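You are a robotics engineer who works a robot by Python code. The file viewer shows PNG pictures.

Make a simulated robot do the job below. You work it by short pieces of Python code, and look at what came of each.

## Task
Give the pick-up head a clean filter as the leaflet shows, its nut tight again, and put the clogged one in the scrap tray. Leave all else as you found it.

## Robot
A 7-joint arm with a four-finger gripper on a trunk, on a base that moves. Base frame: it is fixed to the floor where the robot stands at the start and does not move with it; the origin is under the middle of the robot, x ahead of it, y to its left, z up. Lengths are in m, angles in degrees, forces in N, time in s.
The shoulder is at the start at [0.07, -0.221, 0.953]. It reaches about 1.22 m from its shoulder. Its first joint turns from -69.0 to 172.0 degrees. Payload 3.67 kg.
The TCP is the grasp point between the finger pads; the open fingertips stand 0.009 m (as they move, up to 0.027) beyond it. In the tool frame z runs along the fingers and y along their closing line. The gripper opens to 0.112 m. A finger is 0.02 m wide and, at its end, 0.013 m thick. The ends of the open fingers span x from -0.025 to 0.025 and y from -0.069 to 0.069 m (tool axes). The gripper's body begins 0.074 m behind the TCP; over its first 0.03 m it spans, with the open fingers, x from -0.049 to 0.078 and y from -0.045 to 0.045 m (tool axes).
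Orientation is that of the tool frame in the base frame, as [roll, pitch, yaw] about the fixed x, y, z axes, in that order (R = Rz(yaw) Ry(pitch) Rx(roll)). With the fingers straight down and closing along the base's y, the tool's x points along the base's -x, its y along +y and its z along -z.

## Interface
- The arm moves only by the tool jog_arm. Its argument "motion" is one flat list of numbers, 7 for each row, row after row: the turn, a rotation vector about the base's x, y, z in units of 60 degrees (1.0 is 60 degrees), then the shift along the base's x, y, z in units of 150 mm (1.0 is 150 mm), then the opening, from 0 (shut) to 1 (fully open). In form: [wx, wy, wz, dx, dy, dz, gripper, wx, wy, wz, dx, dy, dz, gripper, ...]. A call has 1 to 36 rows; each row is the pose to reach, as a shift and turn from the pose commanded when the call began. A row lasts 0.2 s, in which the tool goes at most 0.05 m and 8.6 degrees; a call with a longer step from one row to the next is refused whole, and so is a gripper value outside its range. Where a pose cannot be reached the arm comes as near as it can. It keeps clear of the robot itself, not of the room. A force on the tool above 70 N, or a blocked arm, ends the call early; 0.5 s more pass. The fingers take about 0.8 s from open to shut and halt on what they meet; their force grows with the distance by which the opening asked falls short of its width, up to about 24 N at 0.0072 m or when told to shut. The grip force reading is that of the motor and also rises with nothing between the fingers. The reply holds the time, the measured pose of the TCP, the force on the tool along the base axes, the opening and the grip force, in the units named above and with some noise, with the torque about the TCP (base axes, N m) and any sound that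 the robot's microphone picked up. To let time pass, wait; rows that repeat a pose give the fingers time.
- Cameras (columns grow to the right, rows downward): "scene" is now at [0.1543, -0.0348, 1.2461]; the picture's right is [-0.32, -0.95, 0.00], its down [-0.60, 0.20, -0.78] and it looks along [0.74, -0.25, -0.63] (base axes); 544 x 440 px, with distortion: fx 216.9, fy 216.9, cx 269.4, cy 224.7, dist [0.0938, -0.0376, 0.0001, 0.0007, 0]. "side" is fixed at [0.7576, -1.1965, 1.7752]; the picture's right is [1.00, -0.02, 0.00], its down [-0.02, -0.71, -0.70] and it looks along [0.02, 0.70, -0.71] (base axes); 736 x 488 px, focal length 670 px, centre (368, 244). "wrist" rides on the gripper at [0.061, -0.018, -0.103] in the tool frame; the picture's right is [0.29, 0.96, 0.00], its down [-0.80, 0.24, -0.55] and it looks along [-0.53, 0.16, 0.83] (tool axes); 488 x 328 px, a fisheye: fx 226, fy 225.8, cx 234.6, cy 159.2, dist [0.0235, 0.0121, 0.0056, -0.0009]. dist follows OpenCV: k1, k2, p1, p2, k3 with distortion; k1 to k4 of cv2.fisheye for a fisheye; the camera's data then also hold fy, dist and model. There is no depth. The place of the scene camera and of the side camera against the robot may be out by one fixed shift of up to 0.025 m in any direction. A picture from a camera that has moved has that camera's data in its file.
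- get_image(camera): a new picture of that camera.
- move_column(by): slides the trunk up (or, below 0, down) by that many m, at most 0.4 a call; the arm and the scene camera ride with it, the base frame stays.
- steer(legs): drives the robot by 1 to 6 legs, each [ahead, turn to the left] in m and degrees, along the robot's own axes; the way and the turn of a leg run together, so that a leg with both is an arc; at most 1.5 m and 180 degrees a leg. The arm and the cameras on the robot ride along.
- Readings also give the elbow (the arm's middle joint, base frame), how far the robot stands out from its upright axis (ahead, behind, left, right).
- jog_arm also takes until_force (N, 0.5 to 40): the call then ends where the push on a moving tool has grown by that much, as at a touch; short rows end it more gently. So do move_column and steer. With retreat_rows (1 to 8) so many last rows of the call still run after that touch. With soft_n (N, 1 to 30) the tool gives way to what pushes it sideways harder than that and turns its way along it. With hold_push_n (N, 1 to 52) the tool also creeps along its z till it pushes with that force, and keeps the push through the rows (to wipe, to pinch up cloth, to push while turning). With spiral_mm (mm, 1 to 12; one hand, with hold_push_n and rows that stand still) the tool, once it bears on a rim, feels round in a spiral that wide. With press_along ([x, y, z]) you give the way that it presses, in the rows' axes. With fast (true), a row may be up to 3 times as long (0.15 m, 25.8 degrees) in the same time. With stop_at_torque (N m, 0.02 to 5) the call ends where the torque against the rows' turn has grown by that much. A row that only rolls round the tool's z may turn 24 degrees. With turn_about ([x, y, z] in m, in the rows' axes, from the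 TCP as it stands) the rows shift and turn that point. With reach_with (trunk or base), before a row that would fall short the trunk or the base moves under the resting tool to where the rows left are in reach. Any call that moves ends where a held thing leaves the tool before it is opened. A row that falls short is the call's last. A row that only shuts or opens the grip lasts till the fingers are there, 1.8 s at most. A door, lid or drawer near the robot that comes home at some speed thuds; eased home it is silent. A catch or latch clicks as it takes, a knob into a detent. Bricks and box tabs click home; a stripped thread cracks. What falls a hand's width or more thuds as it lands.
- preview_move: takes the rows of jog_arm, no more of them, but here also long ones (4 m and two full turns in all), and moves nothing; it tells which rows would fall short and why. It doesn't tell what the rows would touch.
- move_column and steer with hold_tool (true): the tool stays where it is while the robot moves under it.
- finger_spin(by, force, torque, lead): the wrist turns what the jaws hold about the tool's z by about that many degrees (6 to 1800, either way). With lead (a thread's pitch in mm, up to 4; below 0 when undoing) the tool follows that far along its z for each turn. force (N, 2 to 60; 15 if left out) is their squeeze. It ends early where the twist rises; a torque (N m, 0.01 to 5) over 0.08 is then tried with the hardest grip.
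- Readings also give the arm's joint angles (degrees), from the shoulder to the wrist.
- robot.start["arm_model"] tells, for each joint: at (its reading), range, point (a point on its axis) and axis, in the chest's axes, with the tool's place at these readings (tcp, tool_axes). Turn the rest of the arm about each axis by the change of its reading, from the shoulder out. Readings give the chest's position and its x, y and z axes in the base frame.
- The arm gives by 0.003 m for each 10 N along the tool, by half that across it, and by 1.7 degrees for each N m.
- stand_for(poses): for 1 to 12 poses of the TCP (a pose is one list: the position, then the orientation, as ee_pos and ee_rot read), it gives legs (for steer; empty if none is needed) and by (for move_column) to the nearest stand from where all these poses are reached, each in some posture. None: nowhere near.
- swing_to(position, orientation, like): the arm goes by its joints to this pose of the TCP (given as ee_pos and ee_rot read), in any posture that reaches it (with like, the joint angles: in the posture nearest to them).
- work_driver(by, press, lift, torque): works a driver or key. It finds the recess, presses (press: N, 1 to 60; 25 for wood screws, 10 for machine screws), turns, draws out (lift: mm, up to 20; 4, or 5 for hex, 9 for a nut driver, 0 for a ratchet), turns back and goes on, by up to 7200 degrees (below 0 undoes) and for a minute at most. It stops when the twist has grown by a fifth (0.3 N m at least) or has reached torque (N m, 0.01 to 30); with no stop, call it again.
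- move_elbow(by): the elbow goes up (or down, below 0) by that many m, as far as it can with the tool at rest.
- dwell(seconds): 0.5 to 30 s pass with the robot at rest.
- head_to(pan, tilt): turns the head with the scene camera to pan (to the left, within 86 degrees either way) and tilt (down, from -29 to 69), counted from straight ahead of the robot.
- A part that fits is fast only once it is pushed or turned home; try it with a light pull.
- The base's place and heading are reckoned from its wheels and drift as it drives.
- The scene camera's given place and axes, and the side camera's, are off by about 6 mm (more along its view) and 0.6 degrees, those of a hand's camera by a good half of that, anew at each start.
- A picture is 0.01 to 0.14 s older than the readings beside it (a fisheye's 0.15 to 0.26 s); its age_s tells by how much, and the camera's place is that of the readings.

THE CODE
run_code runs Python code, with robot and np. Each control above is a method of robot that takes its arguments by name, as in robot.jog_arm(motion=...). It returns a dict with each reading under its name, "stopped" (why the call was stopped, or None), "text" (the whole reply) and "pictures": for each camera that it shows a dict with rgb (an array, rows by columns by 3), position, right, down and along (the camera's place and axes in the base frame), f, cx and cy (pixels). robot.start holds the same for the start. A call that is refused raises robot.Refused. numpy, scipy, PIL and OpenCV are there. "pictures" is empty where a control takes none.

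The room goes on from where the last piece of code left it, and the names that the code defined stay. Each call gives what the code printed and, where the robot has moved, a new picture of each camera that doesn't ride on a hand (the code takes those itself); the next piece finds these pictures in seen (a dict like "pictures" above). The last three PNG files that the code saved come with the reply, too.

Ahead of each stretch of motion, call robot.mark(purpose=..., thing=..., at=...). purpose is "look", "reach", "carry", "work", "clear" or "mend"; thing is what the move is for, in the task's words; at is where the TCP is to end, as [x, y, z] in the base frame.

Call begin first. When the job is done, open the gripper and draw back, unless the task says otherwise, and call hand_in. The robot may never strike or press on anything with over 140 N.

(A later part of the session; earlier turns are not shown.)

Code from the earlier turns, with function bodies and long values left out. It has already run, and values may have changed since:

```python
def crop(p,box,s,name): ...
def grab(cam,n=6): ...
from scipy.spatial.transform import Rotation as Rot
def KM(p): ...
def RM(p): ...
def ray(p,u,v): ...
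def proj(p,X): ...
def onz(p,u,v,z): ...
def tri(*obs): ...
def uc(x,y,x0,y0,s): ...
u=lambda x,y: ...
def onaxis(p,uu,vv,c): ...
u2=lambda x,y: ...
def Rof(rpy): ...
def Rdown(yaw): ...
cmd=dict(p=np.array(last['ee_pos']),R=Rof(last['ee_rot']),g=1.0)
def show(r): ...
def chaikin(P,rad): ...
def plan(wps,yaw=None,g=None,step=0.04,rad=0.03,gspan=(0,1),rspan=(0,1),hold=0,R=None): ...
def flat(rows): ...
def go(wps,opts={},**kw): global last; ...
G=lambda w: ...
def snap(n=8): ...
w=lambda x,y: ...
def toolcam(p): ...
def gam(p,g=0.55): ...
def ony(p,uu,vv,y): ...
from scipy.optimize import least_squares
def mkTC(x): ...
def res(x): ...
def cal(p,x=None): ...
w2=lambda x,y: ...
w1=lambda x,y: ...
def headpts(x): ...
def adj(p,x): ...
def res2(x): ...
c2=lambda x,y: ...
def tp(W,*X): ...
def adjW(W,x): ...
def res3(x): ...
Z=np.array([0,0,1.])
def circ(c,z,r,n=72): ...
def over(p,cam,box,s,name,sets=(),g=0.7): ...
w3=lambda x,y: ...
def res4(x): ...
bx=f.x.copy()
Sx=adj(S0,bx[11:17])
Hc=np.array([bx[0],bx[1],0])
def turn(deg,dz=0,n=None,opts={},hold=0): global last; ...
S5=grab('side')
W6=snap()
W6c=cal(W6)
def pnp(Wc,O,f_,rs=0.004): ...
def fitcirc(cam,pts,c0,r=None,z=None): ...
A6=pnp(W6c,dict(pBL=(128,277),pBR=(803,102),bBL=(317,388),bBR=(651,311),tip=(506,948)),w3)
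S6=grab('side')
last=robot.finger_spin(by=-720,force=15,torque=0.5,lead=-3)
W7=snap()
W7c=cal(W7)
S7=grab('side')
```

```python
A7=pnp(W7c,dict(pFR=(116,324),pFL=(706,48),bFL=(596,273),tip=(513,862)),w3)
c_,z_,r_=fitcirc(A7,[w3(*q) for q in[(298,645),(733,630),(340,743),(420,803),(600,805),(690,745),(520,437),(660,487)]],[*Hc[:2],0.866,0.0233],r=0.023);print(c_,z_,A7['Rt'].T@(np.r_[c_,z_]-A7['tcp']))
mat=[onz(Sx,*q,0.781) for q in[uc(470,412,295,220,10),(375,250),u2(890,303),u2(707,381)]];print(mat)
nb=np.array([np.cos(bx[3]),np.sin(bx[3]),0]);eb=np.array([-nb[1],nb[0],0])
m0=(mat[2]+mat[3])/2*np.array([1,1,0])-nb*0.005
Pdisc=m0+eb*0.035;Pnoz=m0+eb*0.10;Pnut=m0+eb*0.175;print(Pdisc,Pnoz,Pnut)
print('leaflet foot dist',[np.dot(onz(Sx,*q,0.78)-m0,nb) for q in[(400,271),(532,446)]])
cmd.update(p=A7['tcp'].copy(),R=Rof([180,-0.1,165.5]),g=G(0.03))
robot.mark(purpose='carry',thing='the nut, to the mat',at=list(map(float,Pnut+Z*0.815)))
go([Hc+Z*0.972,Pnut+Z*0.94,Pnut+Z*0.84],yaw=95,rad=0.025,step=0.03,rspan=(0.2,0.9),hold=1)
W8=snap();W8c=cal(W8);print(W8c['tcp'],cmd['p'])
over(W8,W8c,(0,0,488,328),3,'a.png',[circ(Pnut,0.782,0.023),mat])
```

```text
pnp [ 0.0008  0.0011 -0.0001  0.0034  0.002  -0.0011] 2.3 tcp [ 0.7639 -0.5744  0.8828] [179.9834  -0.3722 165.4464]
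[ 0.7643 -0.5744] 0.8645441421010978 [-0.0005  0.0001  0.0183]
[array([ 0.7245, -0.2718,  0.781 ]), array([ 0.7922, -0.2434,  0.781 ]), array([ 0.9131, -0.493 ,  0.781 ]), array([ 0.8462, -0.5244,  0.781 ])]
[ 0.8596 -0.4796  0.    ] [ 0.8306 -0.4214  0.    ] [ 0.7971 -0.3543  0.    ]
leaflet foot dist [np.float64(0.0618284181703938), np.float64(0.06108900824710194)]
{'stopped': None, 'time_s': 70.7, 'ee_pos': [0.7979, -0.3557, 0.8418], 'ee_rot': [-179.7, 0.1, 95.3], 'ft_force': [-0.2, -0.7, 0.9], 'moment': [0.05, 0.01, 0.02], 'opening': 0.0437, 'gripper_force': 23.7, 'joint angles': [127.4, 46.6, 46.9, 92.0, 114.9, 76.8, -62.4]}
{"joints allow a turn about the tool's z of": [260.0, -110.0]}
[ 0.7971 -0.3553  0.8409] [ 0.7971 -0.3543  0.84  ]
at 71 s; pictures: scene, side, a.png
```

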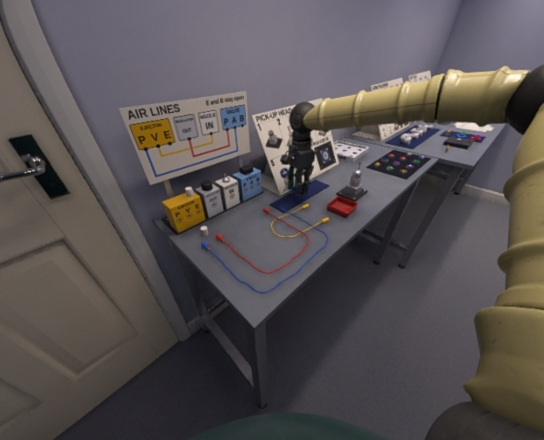

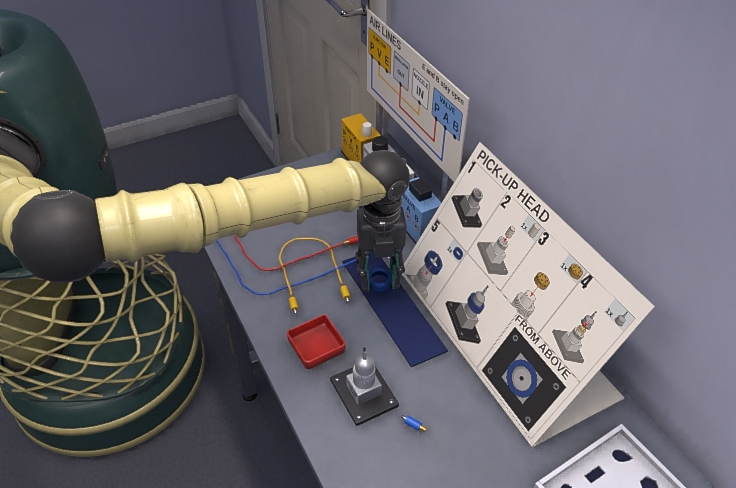

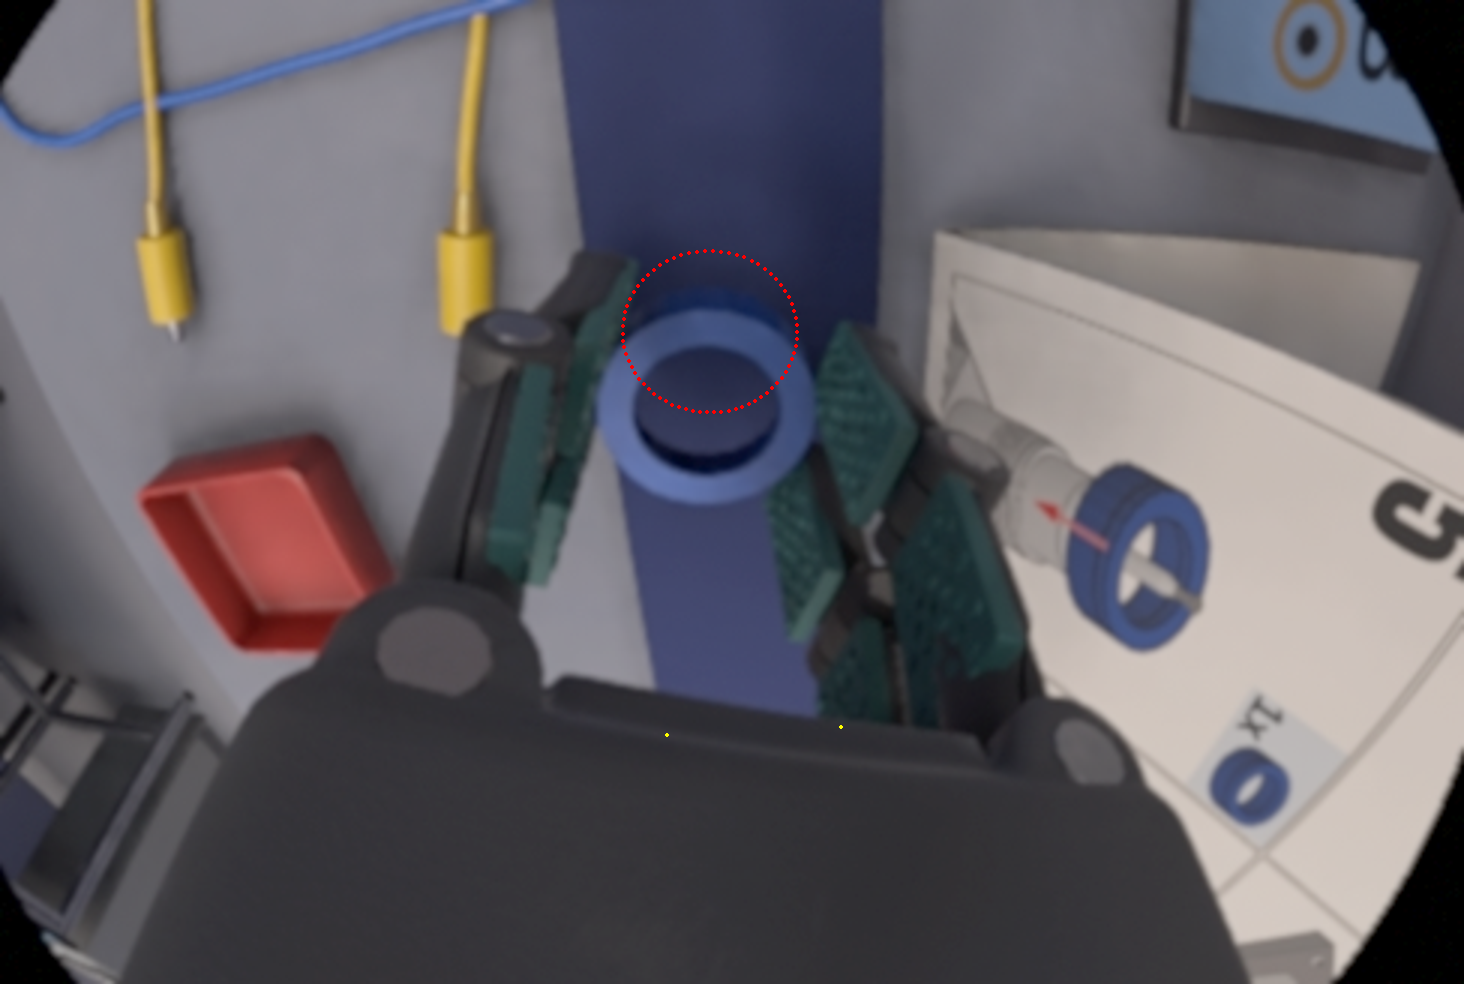

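```python
S8=grab('side',10);crop(gam(S8,0.8),(335,340,395,410),16,'b.png')
def touch(dz,force=3,step=0.004,opts={}):
    global last
    e0=np.array(last['ee_pos']);n=int(np.ceil(abs(dz)/step))
    rows=[[0,0,0,0,0,dz/0.15*i/n,cmd['g']] for i in range(1,n+1)]
    last=robot.jog_arm(motion=flat(rows),until_force=force,**opts)
    cmd['p']=cmd['p']+Z*((last['ee_pos'][2]-e0[2]) if last['stopped'] else dz);show(last);print('cmd',cmd['p'])
touch(-0.034,force=2.5,step=0.003)
W9=snap();W9c=cal(W9);print(W9c['tcp'],cmd['p'])
over(W9,W9c,(150,30,320,230),6,'a.png',[circ(Pnut,0.796,0.023)])
```

```text
{'stopped': "stopped in row 11: the force on the tool changed by as much as was asked; the commanded pose now lies on the row's line, as far along as the tool got", 'time_s': 73.5, 'ee_pos': [0.7965, -0.3558, 0.8178], 'ee_rot': [-179.8, 0.1, 94.8], 'ft_force': [0.3, -0.3, 1.2], 'moment': [-0.01, -0.03, 0.02], 'opening': 0.0437, 'gripper_force': 23.5, 'joint angles': [126.0, 46.8, 46.3, 92.6, 113.8, 74.8, -61.5]}
{"joints allow a turn about the tool's z of": [260.0, -110.0], 'stopped in row 11': "the force on the tool changed by as much as was asked; the commanded pose now lies on the row's line, as far along as the tool got"}
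cmd [ 0.7971 -0.3543  0.816 ]
[ 0.7974 -0.3552  0.815 ] [ 0.7971 -0.3543  0.816 ]
at 73 s; pictures: scene, side, b.png, a.png
```

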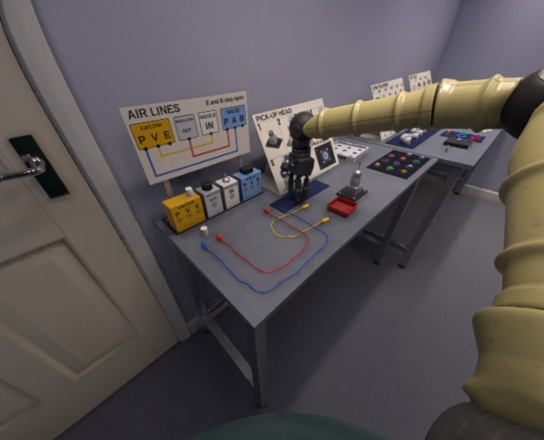

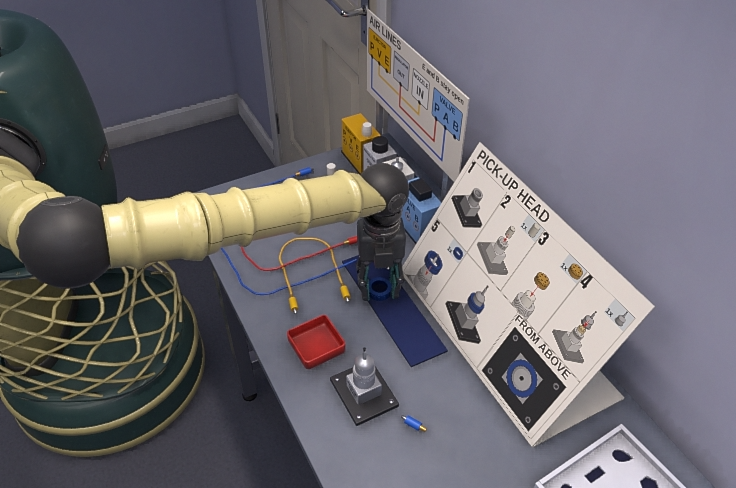

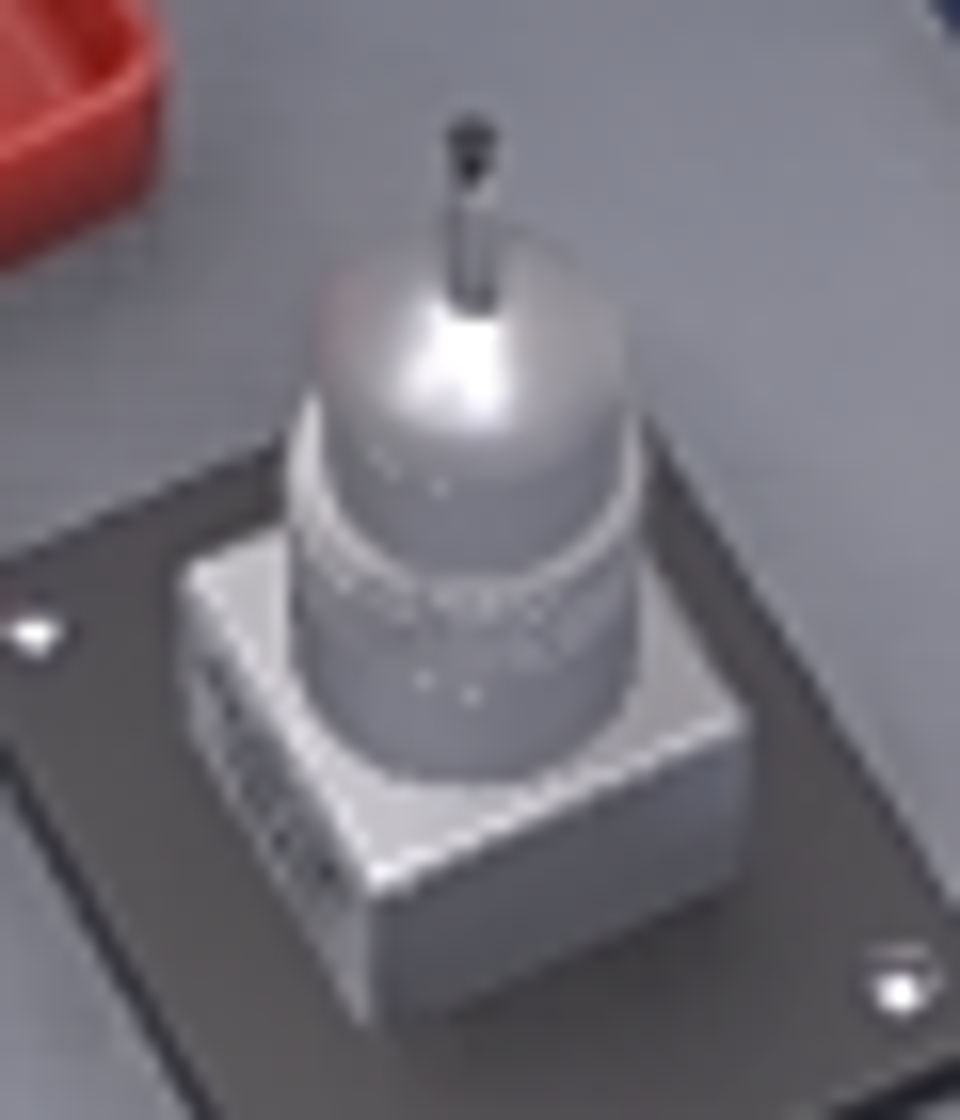

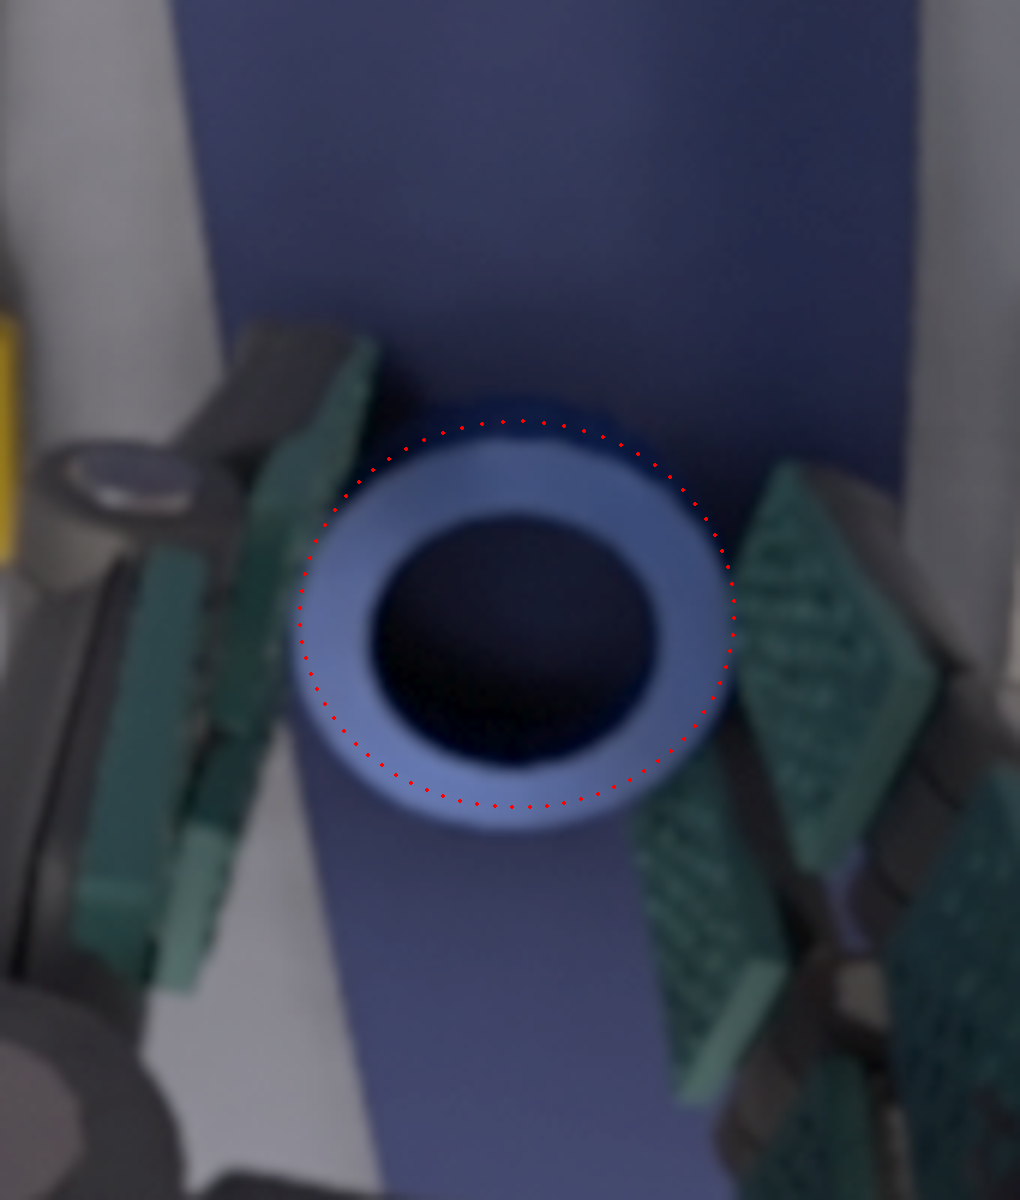

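```python
u8=lambda x,y:uc(x,y,335,340,16)
for n,q,rr in[('flange top',(470,577),0.0148),('flange edge',(470,603),0.017),('shoulder',(470,475),0.0148),('neck base',(470,785),0.017)]:
    print(n,onaxis(Sx,*u8(*q),Hc-np.array([0,rr,0])))
nutpose=cmd['p'].copy()
def grip(wd,n=1):
    global last
    cmd['g']=G(wd);last=robot.jog_arm(motion=flat([[0]*6+[cmd['g']]]*n));show(last)
L=lambda v:[round(float(a),4) for a in v]
robot.mark(purpose='clear',thing='the nut',at=L(cmd['p']))
grip(0.056)
robot.mark(purpose='reach',thing="the pick-up head's nozzle",at=L(Hc+Z*0.88))
go([Pnut+Z*0.90,Hc+np.array([0,0.012,0.965]),Hc+Z*0.93,Hc+Z*0.881],g=G(0.046),gspan=(0.3,0.7),rad=0.04,step=0.035,hold=1)
W10=snap();W10c=cal(W10);print(W10c['tcp'],cmd['p'])
over(W10,W10c,(150,30,320,230),6,'a.png',[circ(Hc,0.85,0.017),list(headpts(bx).values())])
```

```text
flange top [ 0.7639 -0.5896  0.8515]
flange edge [ 0.7638 -0.5918  0.8502]
shoulder [ 0.764  -0.5896  0.8692]
neck base [ 0.7637 -0.5918  0.8174]
{'stopped': None, 'time_s': 74.1, 'ee_pos': [0.7968, -0.3556, 0.8175], 'ee_rot': [-179.8, 0.1, 94.8], 'ft_force': [0.2, 0.8, 0.4], 'moment': [0.0, 0.04, 0.0], 'opening': 0.056, 'gripper_force': 0.1, 'joint angles': [125.9, 46.8, 46.4, 92.6, 113.9, 74.8, -61.5]}
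{'mean force': [-0.12, -0.1, 0.4], "joints allow a turn about the tool's z of": [260.0, -110.0]}
{'stopped': None, 'time_s': 77.4, 'ee_pos': [0.7636, -0.5765, 0.8823], 'ee_rot': [-179.8, 0.0, 94.9], 'ft_force': [0.0, 0.0, -0.1], 'moment': [-0.03, -0.01, -0.05], 'opening': 0.0453, 'gripper_force': 0.1, 'joint angles': [133.6, 60.3, 43.6, 83.8, 110.7, 86.0, -80.6]}
{"joints allow a turn about the tool's z of": [280.0, -90.0]}
[ 0.7637 -0.5741  0.8816] [ 0.7635 -0.5748  0.881 ]
at 77 s; pictures: scene, side, a.png
```

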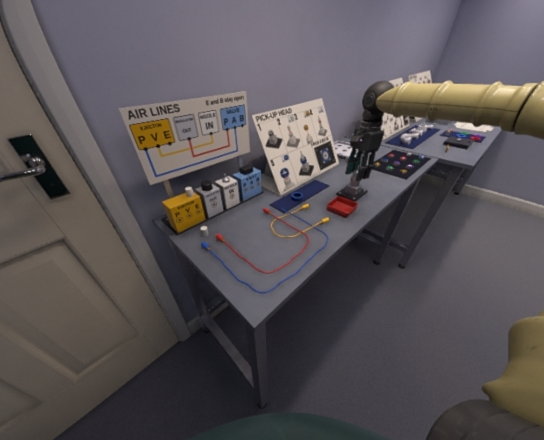

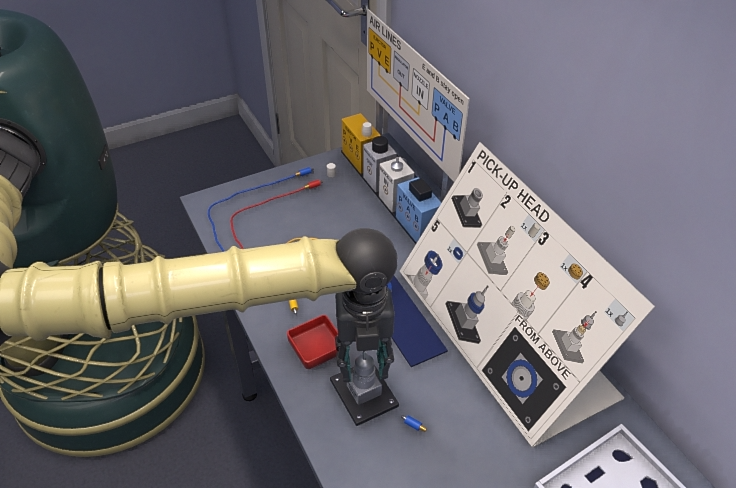

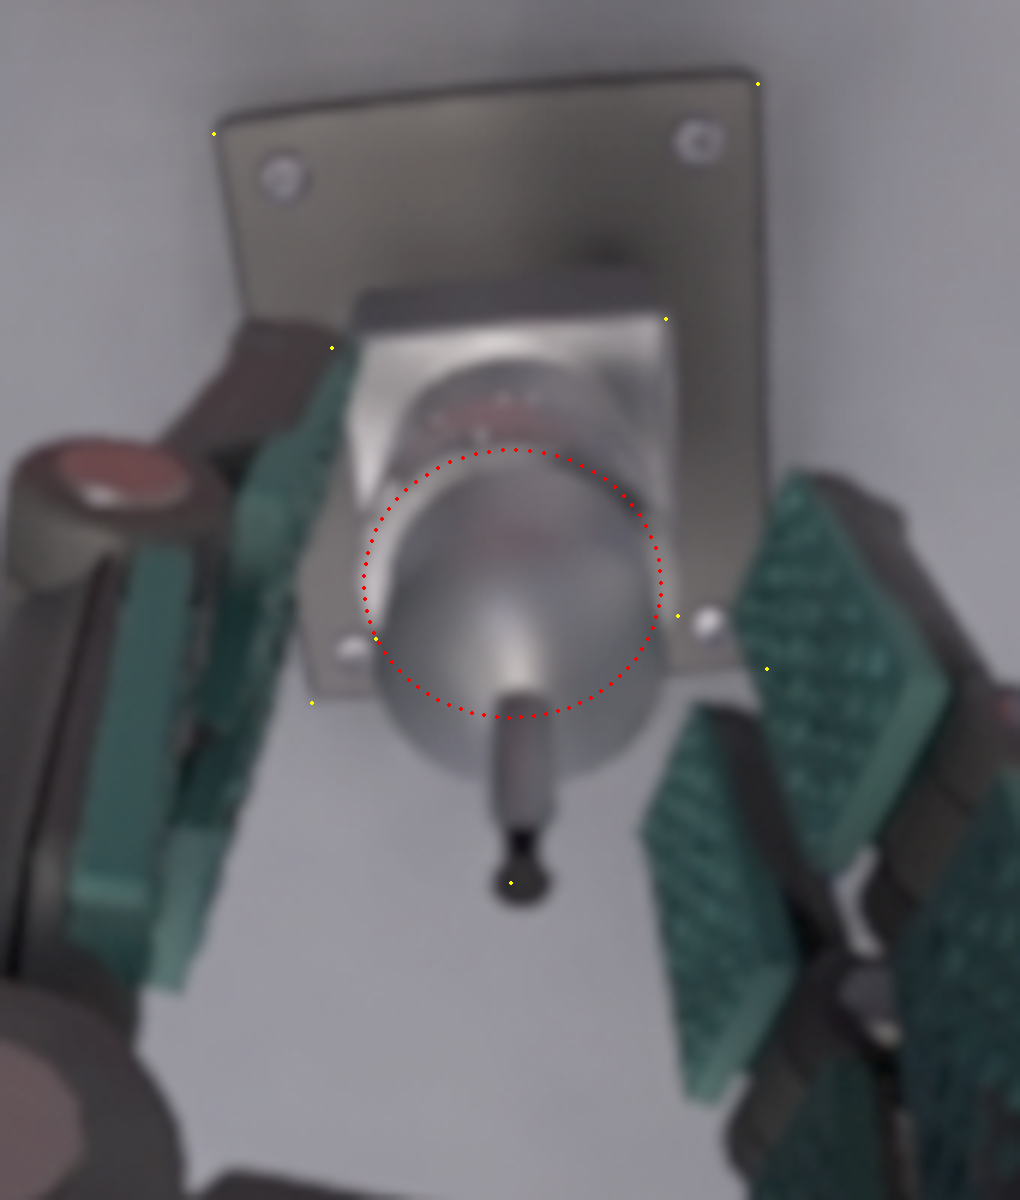

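```python
A10=pnp(W10c,dict(pFL=(212,126),pBL=(759,76),pBR=(771,665),pFR=(314,698),bBL=(670,313)),w3)
go([cmd['p']+np.array([0.0005,0.0001,-0.0003])],g=G(0.023),hold=3)
W11=snap();W11c=cal(W11);print(W11c['tcp'],cmd['p'])
over(W11,W11c,(150,30,320,230),6,'a.png',[circ(Hc,0.85,0.017),list(headpts(bx).values())])
```

```text
pnp [ 0.0001 -0.0011 -0.0008 -0.0017 -0.0009 -0.0015] 1.5 tcp [ 0.7639 -0.5752  0.8808] [-179.7816    0.0326   94.6706]
{'stopped': None, 'time_s': 78.9, 'ee_pos': [0.7632, -0.5761, 0.8826], 'ee_rot': [-179.7, -0.1, 94.9], 'ft_force': [0.2, -0.5, 1.8], 'moment': [-0.01, -0.01, -0.02], 'opening': 0.0281, 'gripper_force': 14.6, 'joint angles': [133.6, 60.3, 43.6, 83.8, 110.8, 86.1, -80.6]}
{'mean force': [0.26, -0.07, 1.72], "joints allow a turn about the tool's z of": [280.0, -90.0]}
[ 0.763  -0.5745  0.8819] [ 0.764  -0.5747  0.8807]
at 79 s; pictures: scene, side, a.png
```

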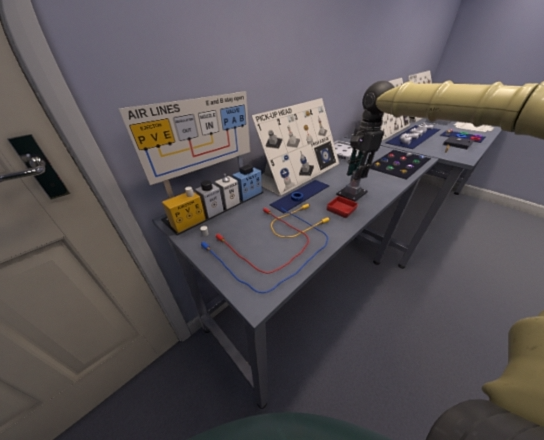

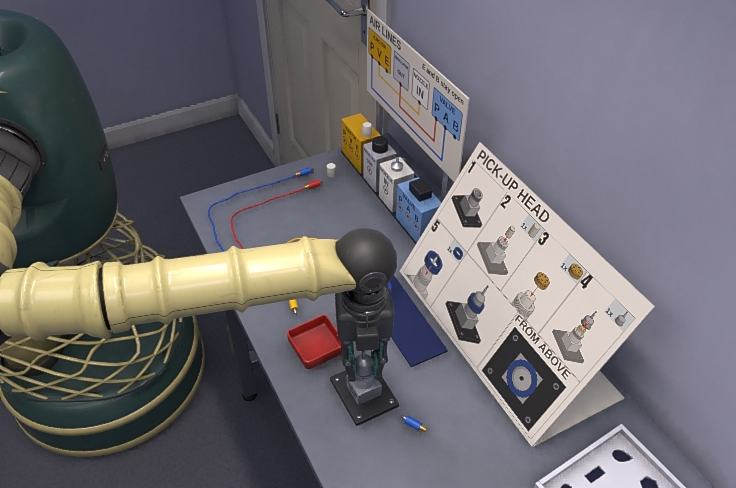

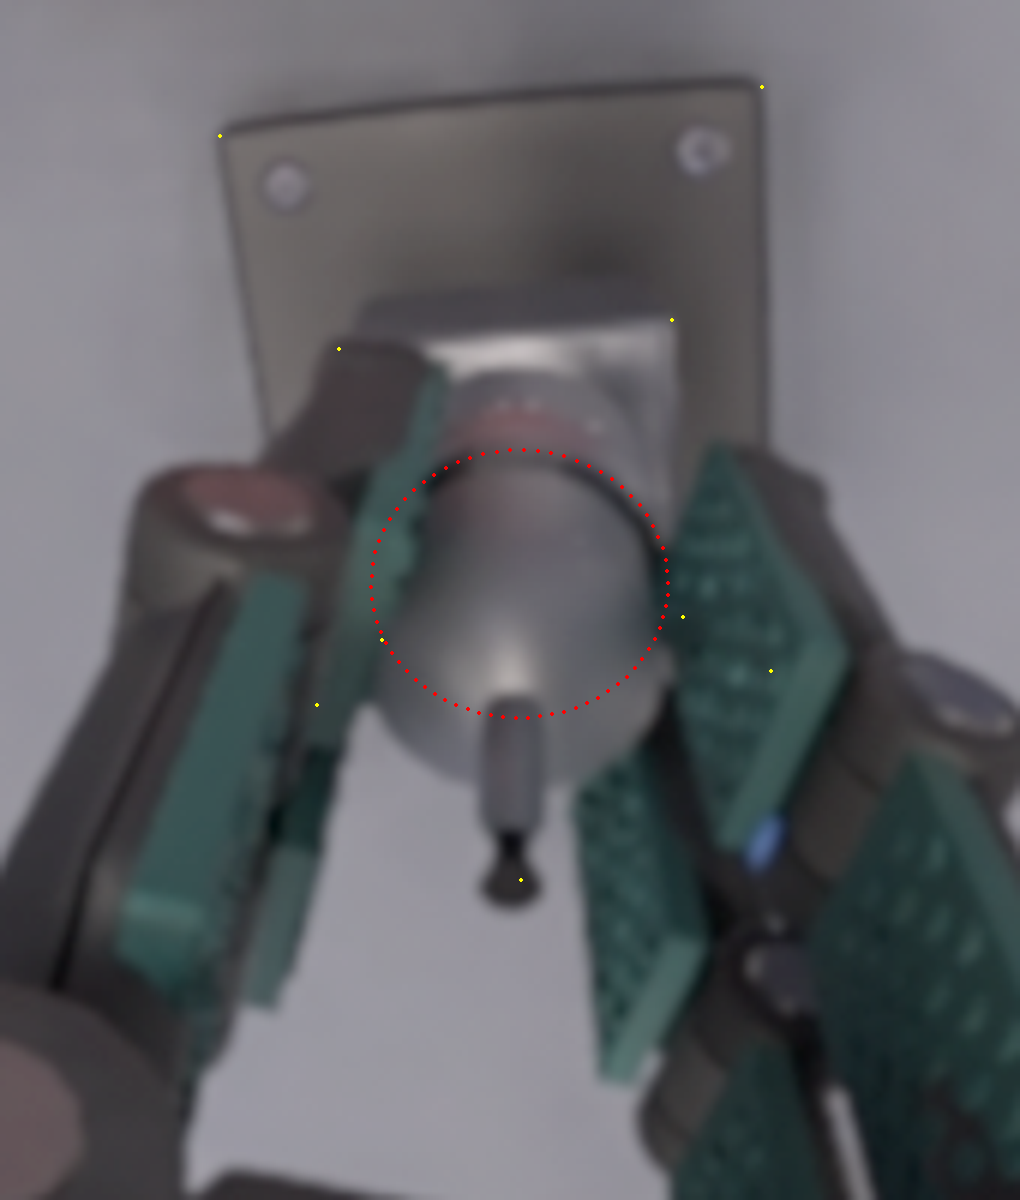

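```python
nozgrip=cmd['p'].copy()
robot.mark(purpose='carry',thing='the nozzle, to the mat',at=L(Pnoz+Z*0.818))
go([cmd['p']+Z*0.04],step=0.009)
W12=snap();W12c=cal(W12);print(W12c['tcp'],cmd['p'])
over(W12,W12c,(150,30,320,230),6,'a.png',[])
S12=grab('side',8);crop(gam(S12,0.8),(335,330,395,410),14,'b.png')
```

```text
{'stopped': None, 'time_s': 80.5, 'ee_pos': [0.7636, -0.5763, 0.9209], 'ee_rot': [-179.8, -0.2, 94.9], 'ft_force': [0.4, 0.1, 0.2], 'moment': [0.01, 0.01, -0.02], 'opening': 0.0281, 'gripper_force': 13.9, 'joint angles': [135.5, 59.3, 44.4, 82.0, 111.9, 89.1, -81.3]}
{"joints allow a turn about the tool's z of": [280.0, -90.0]}
[ 0.7656 -0.5753  0.9195] [ 0.764  -0.5747  0.9207]
at 81 s; pictures: scene, side, a.png, b.png
```

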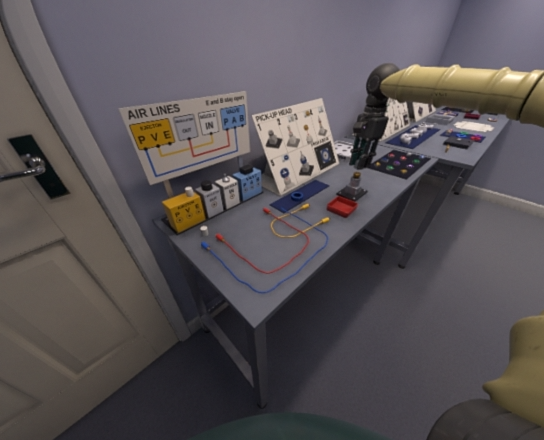

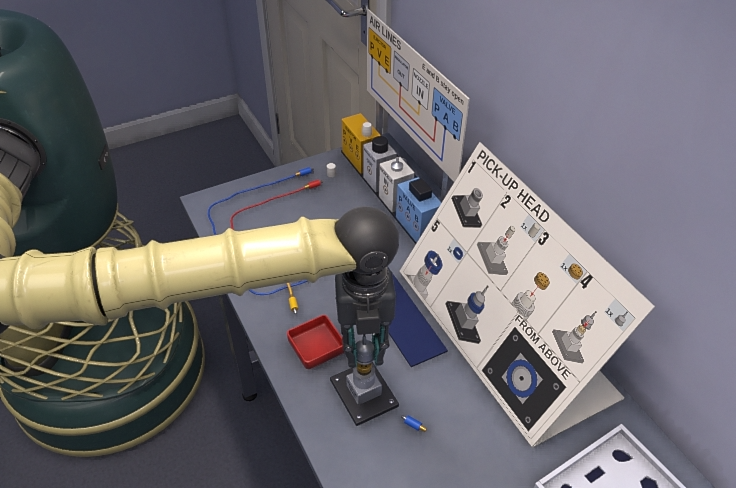

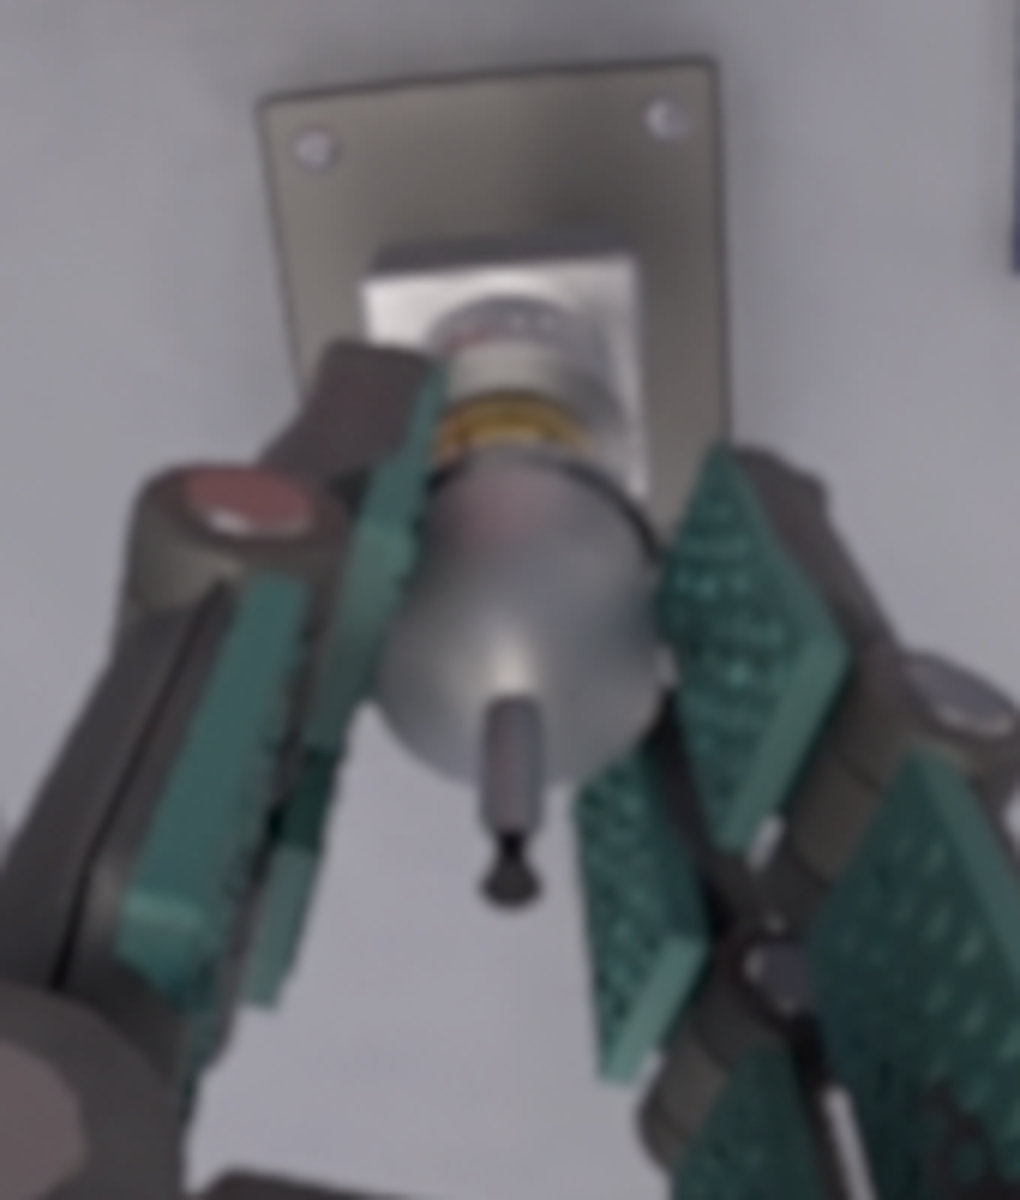

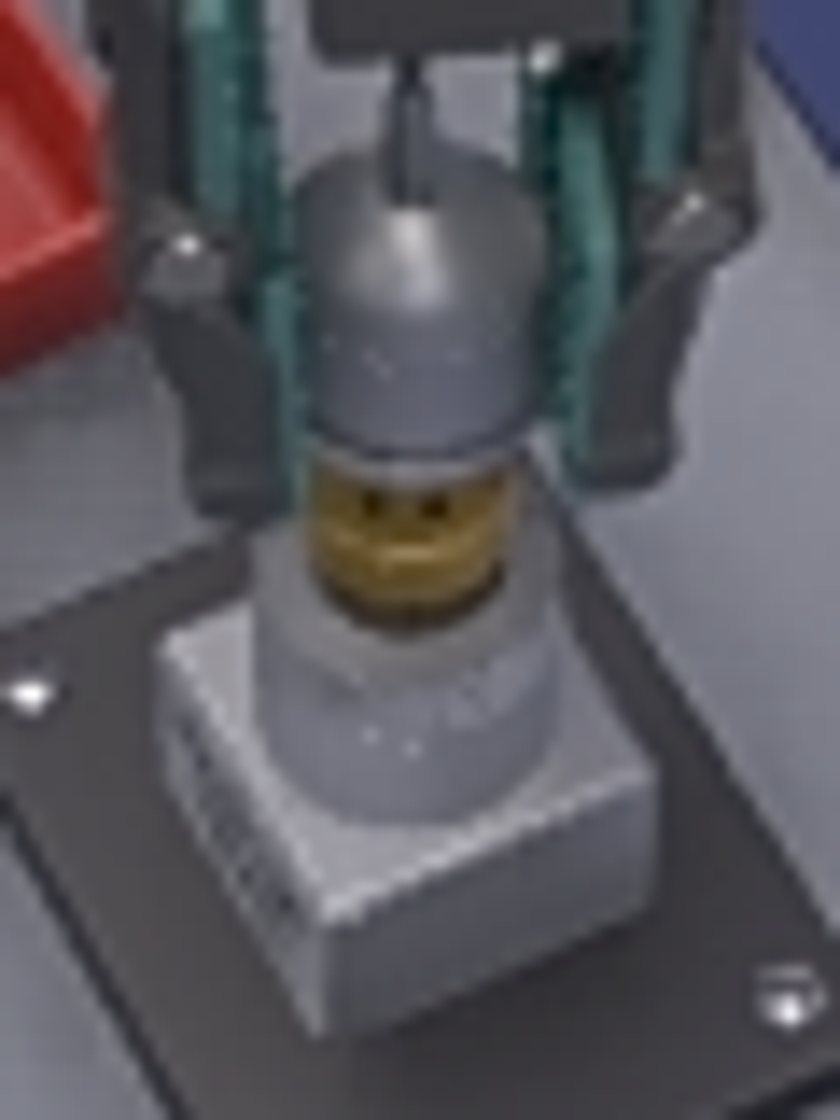

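```python
go([Pnoz+Z*0.915,Pnoz+Z*0.83],rad=0.05,step=0.03)
touch(-0.018,force=2.5,step=0.002)
W13=snap();W13c=cal(W13);print(W13c['tcp'],cmd['p'])
over(W13,W13c,(150,30,320,230),5,'a.png',[])
S13=grab('side',10);crop(gam(S13,0.8),(345,355,385,400),24,'b.png')
```

```text
{'stopped': None, 'time_s': 83.3, 'ee_pos': [0.8299, -0.423, 0.8308], 'ee_rot': [-179.8, -0.2, 94.9], 'ft_force': [-0.4, 0.1, -0.2], 'moment': [0.0, 0.04, 0.01], 'opening': 0.0281, 'gripper_force': 14.4, 'joint angles': [124.6, 47.8, 46.8, 83.8, 114.8, 77.8, -70.3]}
{"joints allow a turn about the tool's z of": [270.0, -100.0]}
{'stopped': "stopped in row 9: the force on the tool changed by as much as was asked; the commanded pose now lies on the row's line, as far along as the tool got", 'time_s': 85.5, 'ee_pos': [0.8293, -0.4231, 0.8178], 'ee_rot': [-179.8, -0.1, 94.9], 'ft_force': [0.3, -0.5, 0.3], 'moment': [-0.02, -0.01, -0.01], 'opening': 0.0281, 'gripper_force': 14.0, 'joint angles': [123.8, 47.9, 46.5, 84.1, 114.4, 76.8, -70.1]}
{"joints allow a turn about the tool's z of": [270.0, -100.0], 'stopped in row 9': "the force on the tool changed by as much as was asked; the commanded pose now lies on the row's line, as far along as the tool got"}
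cmd [ 0.8306 -0.4214  0.817 ]
[ 0.8293 -0.4217  0.8148] [ 0.8306 -0.4214  0.817 ]
at 86 s; pictures: scene, side, a.png, b.png
```

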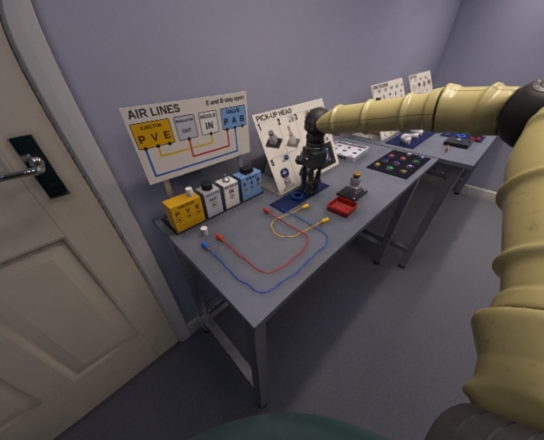

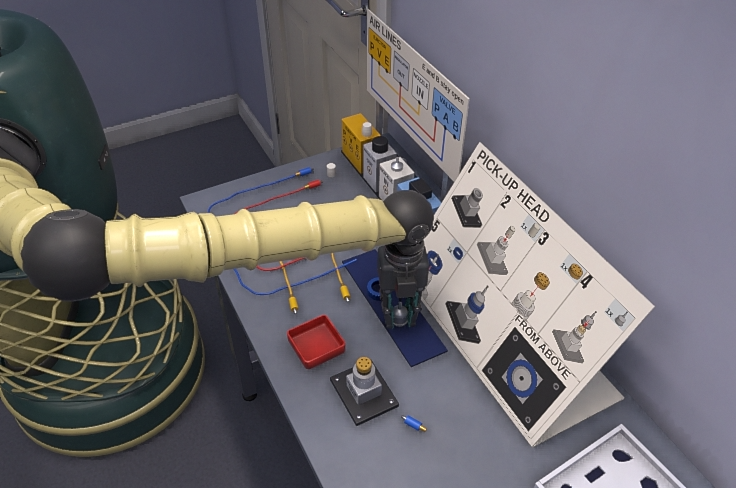

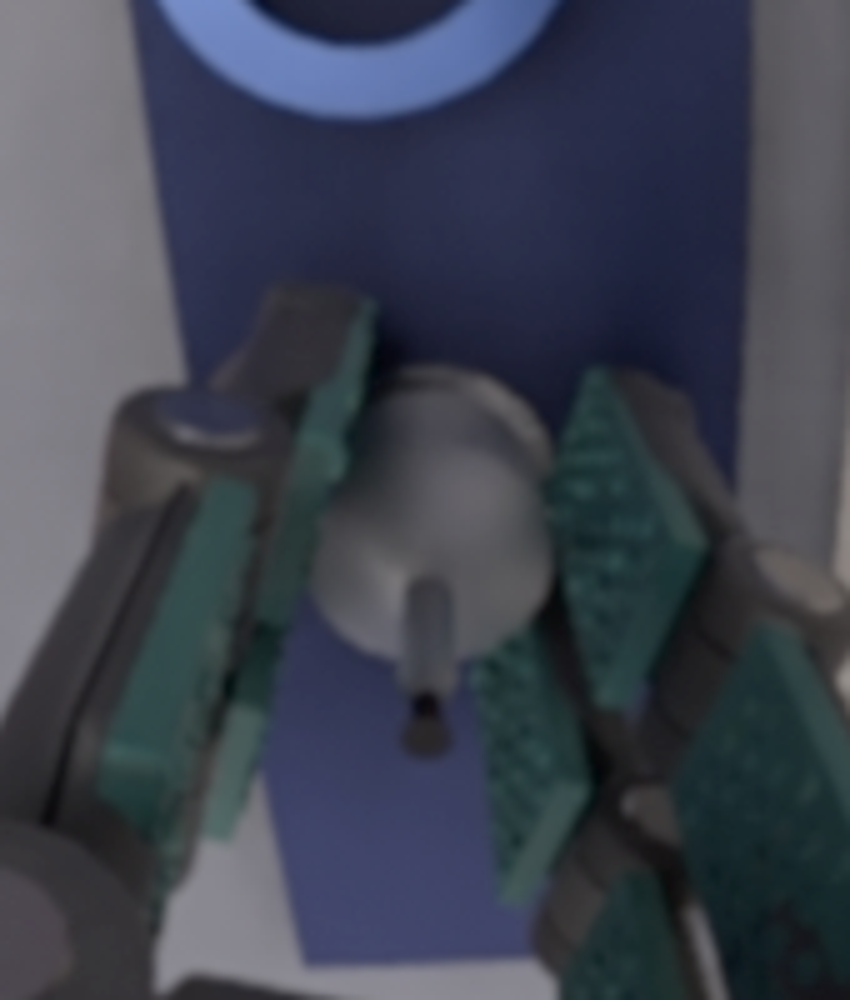

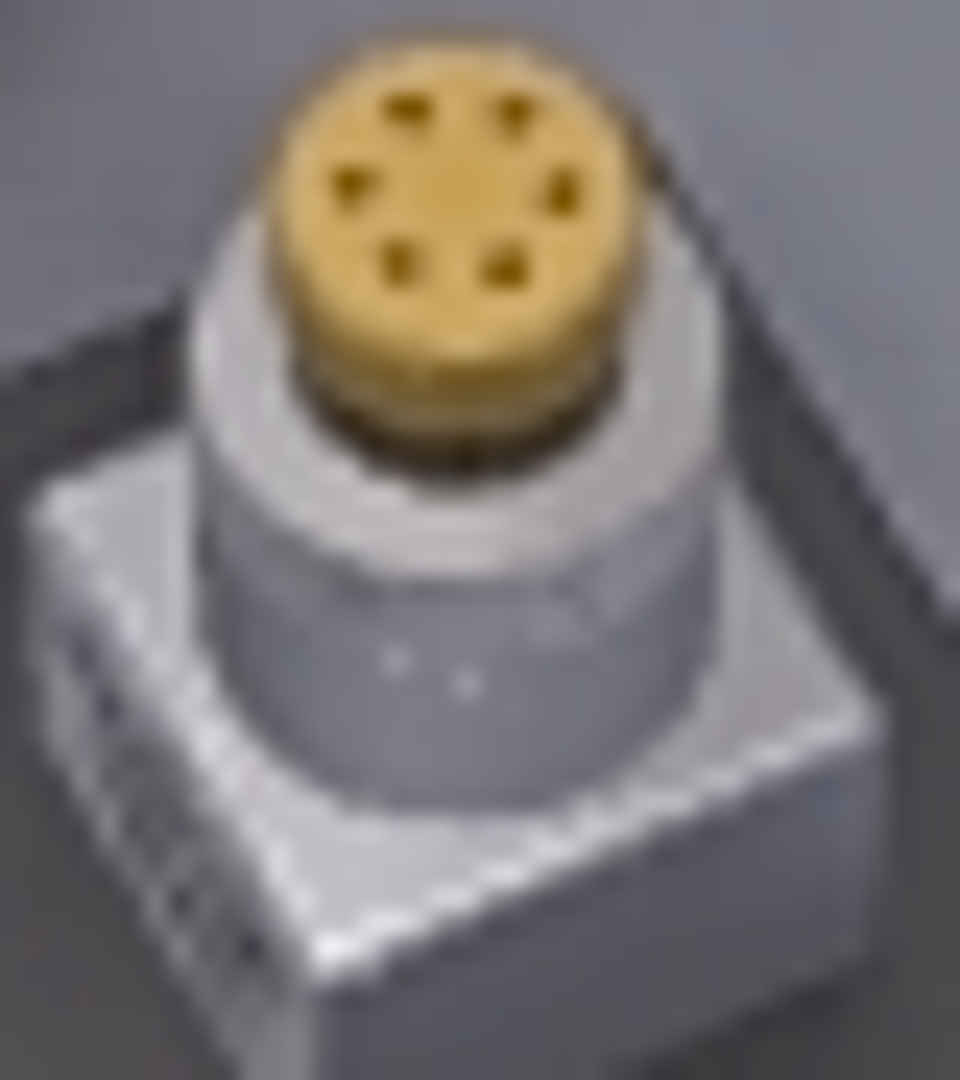

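```python
u13=lambda x,y:uc(x,y,345,355,24)
for n,q,rr in[('disc top c',(456,189),0),('disc L',(268,192),0),('disc R',(645,192),0),('disc top edge',(456,358),0.012),('disc bot',(456,437),0.012),('filter at neck',(456,490),0.011),('neck top edge',(456,578),0.018),('neck L',(188,350),0),('neck R',(726,350),0)]:
    print(n,onaxis(Sx,*u13(*q),Hc-np.array([0,rr,0])))
nozpose=cmd['p'].copy()
robot.mark(purpose='clear',thing='the nozzle',at=L(cmd['p']))
grip(0.042)
robot.mark(purpose='reach',thing='the brass disc on the filter',at=L(Hc+Z*0.884))
go([Pnoz+Z*0.925,Hc+Z*0.935,Hc+Z*0.903],g=G(0.038),gspan=(0.5,0.8),rad=0.03,step=0.035,hold=2)
W14=snap();W14c=cal(W14);print(W14c['tcp'],cmd['p'])
over(W14,W14c,(170,30,300,170),8,'a.png',[list(headpts(bx).values())])
```

```text
disc top c [ 0.7636 -0.5748  0.8663]
disc L [ 0.7512 -0.575   0.8666]
disc R [ 0.7761 -0.5752  0.8662]
disc top edge [ 0.7634 -0.5868  0.8645]
disc bot [ 0.7634 -0.5868  0.8553]
filter at neck [ 0.7633 -0.5858  0.8476]
neck top edge [ 0.7632 -0.5928  0.8478]
neck L [ 0.7456 -0.5752  0.8488]
neck R [ 0.7816 -0.5756  0.8482]
{'stopped': None, 'time_s': 86.2, 'ee_pos': [0.8289, -0.4231, 0.8178], 'ee_rot': [-179.8, -0.2, 94.9], 'ft_force': [1.5, 0.4, 0.0], 'moment': [0.03, 0.0, 0.01], 'opening': 0.0416, 'gripper_force': 0.1, 'joint angles': [123.8, 48.0, 46.5, 84.2, 114.4, 76.7, -70.1]}
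{'mean force': [0.06, 0.06, -0.08], "joints allow a turn about the tool's z of": [270.0, -100.0]}
{'stopped': None, 'time_s': 88.9, 'ee_pos': [0.7652, -0.578, 0.9042], 'ee_rot': [-180.0, 0.1, 94.8], 'ft_force': [-0.1, -0.4, 0.1], 'moment': [0.01, 0.0, -0.03], 'opening': 0.0384, 'gripper_force': 0.1, 'joint angles': [134.5, 59.9, 44.5, 82.9, 111.0, 87.8, -80.8]}
{'mean force': [0.25, -0.08, -0.28], "joints allow a turn about the tool's z of": [280.0, -90.0]}
[ 0.7634 -0.5746  0.9016] [ 0.7635 -0.5748  0.903 ]
at 89 s; pictures: scene, side, a.png
```

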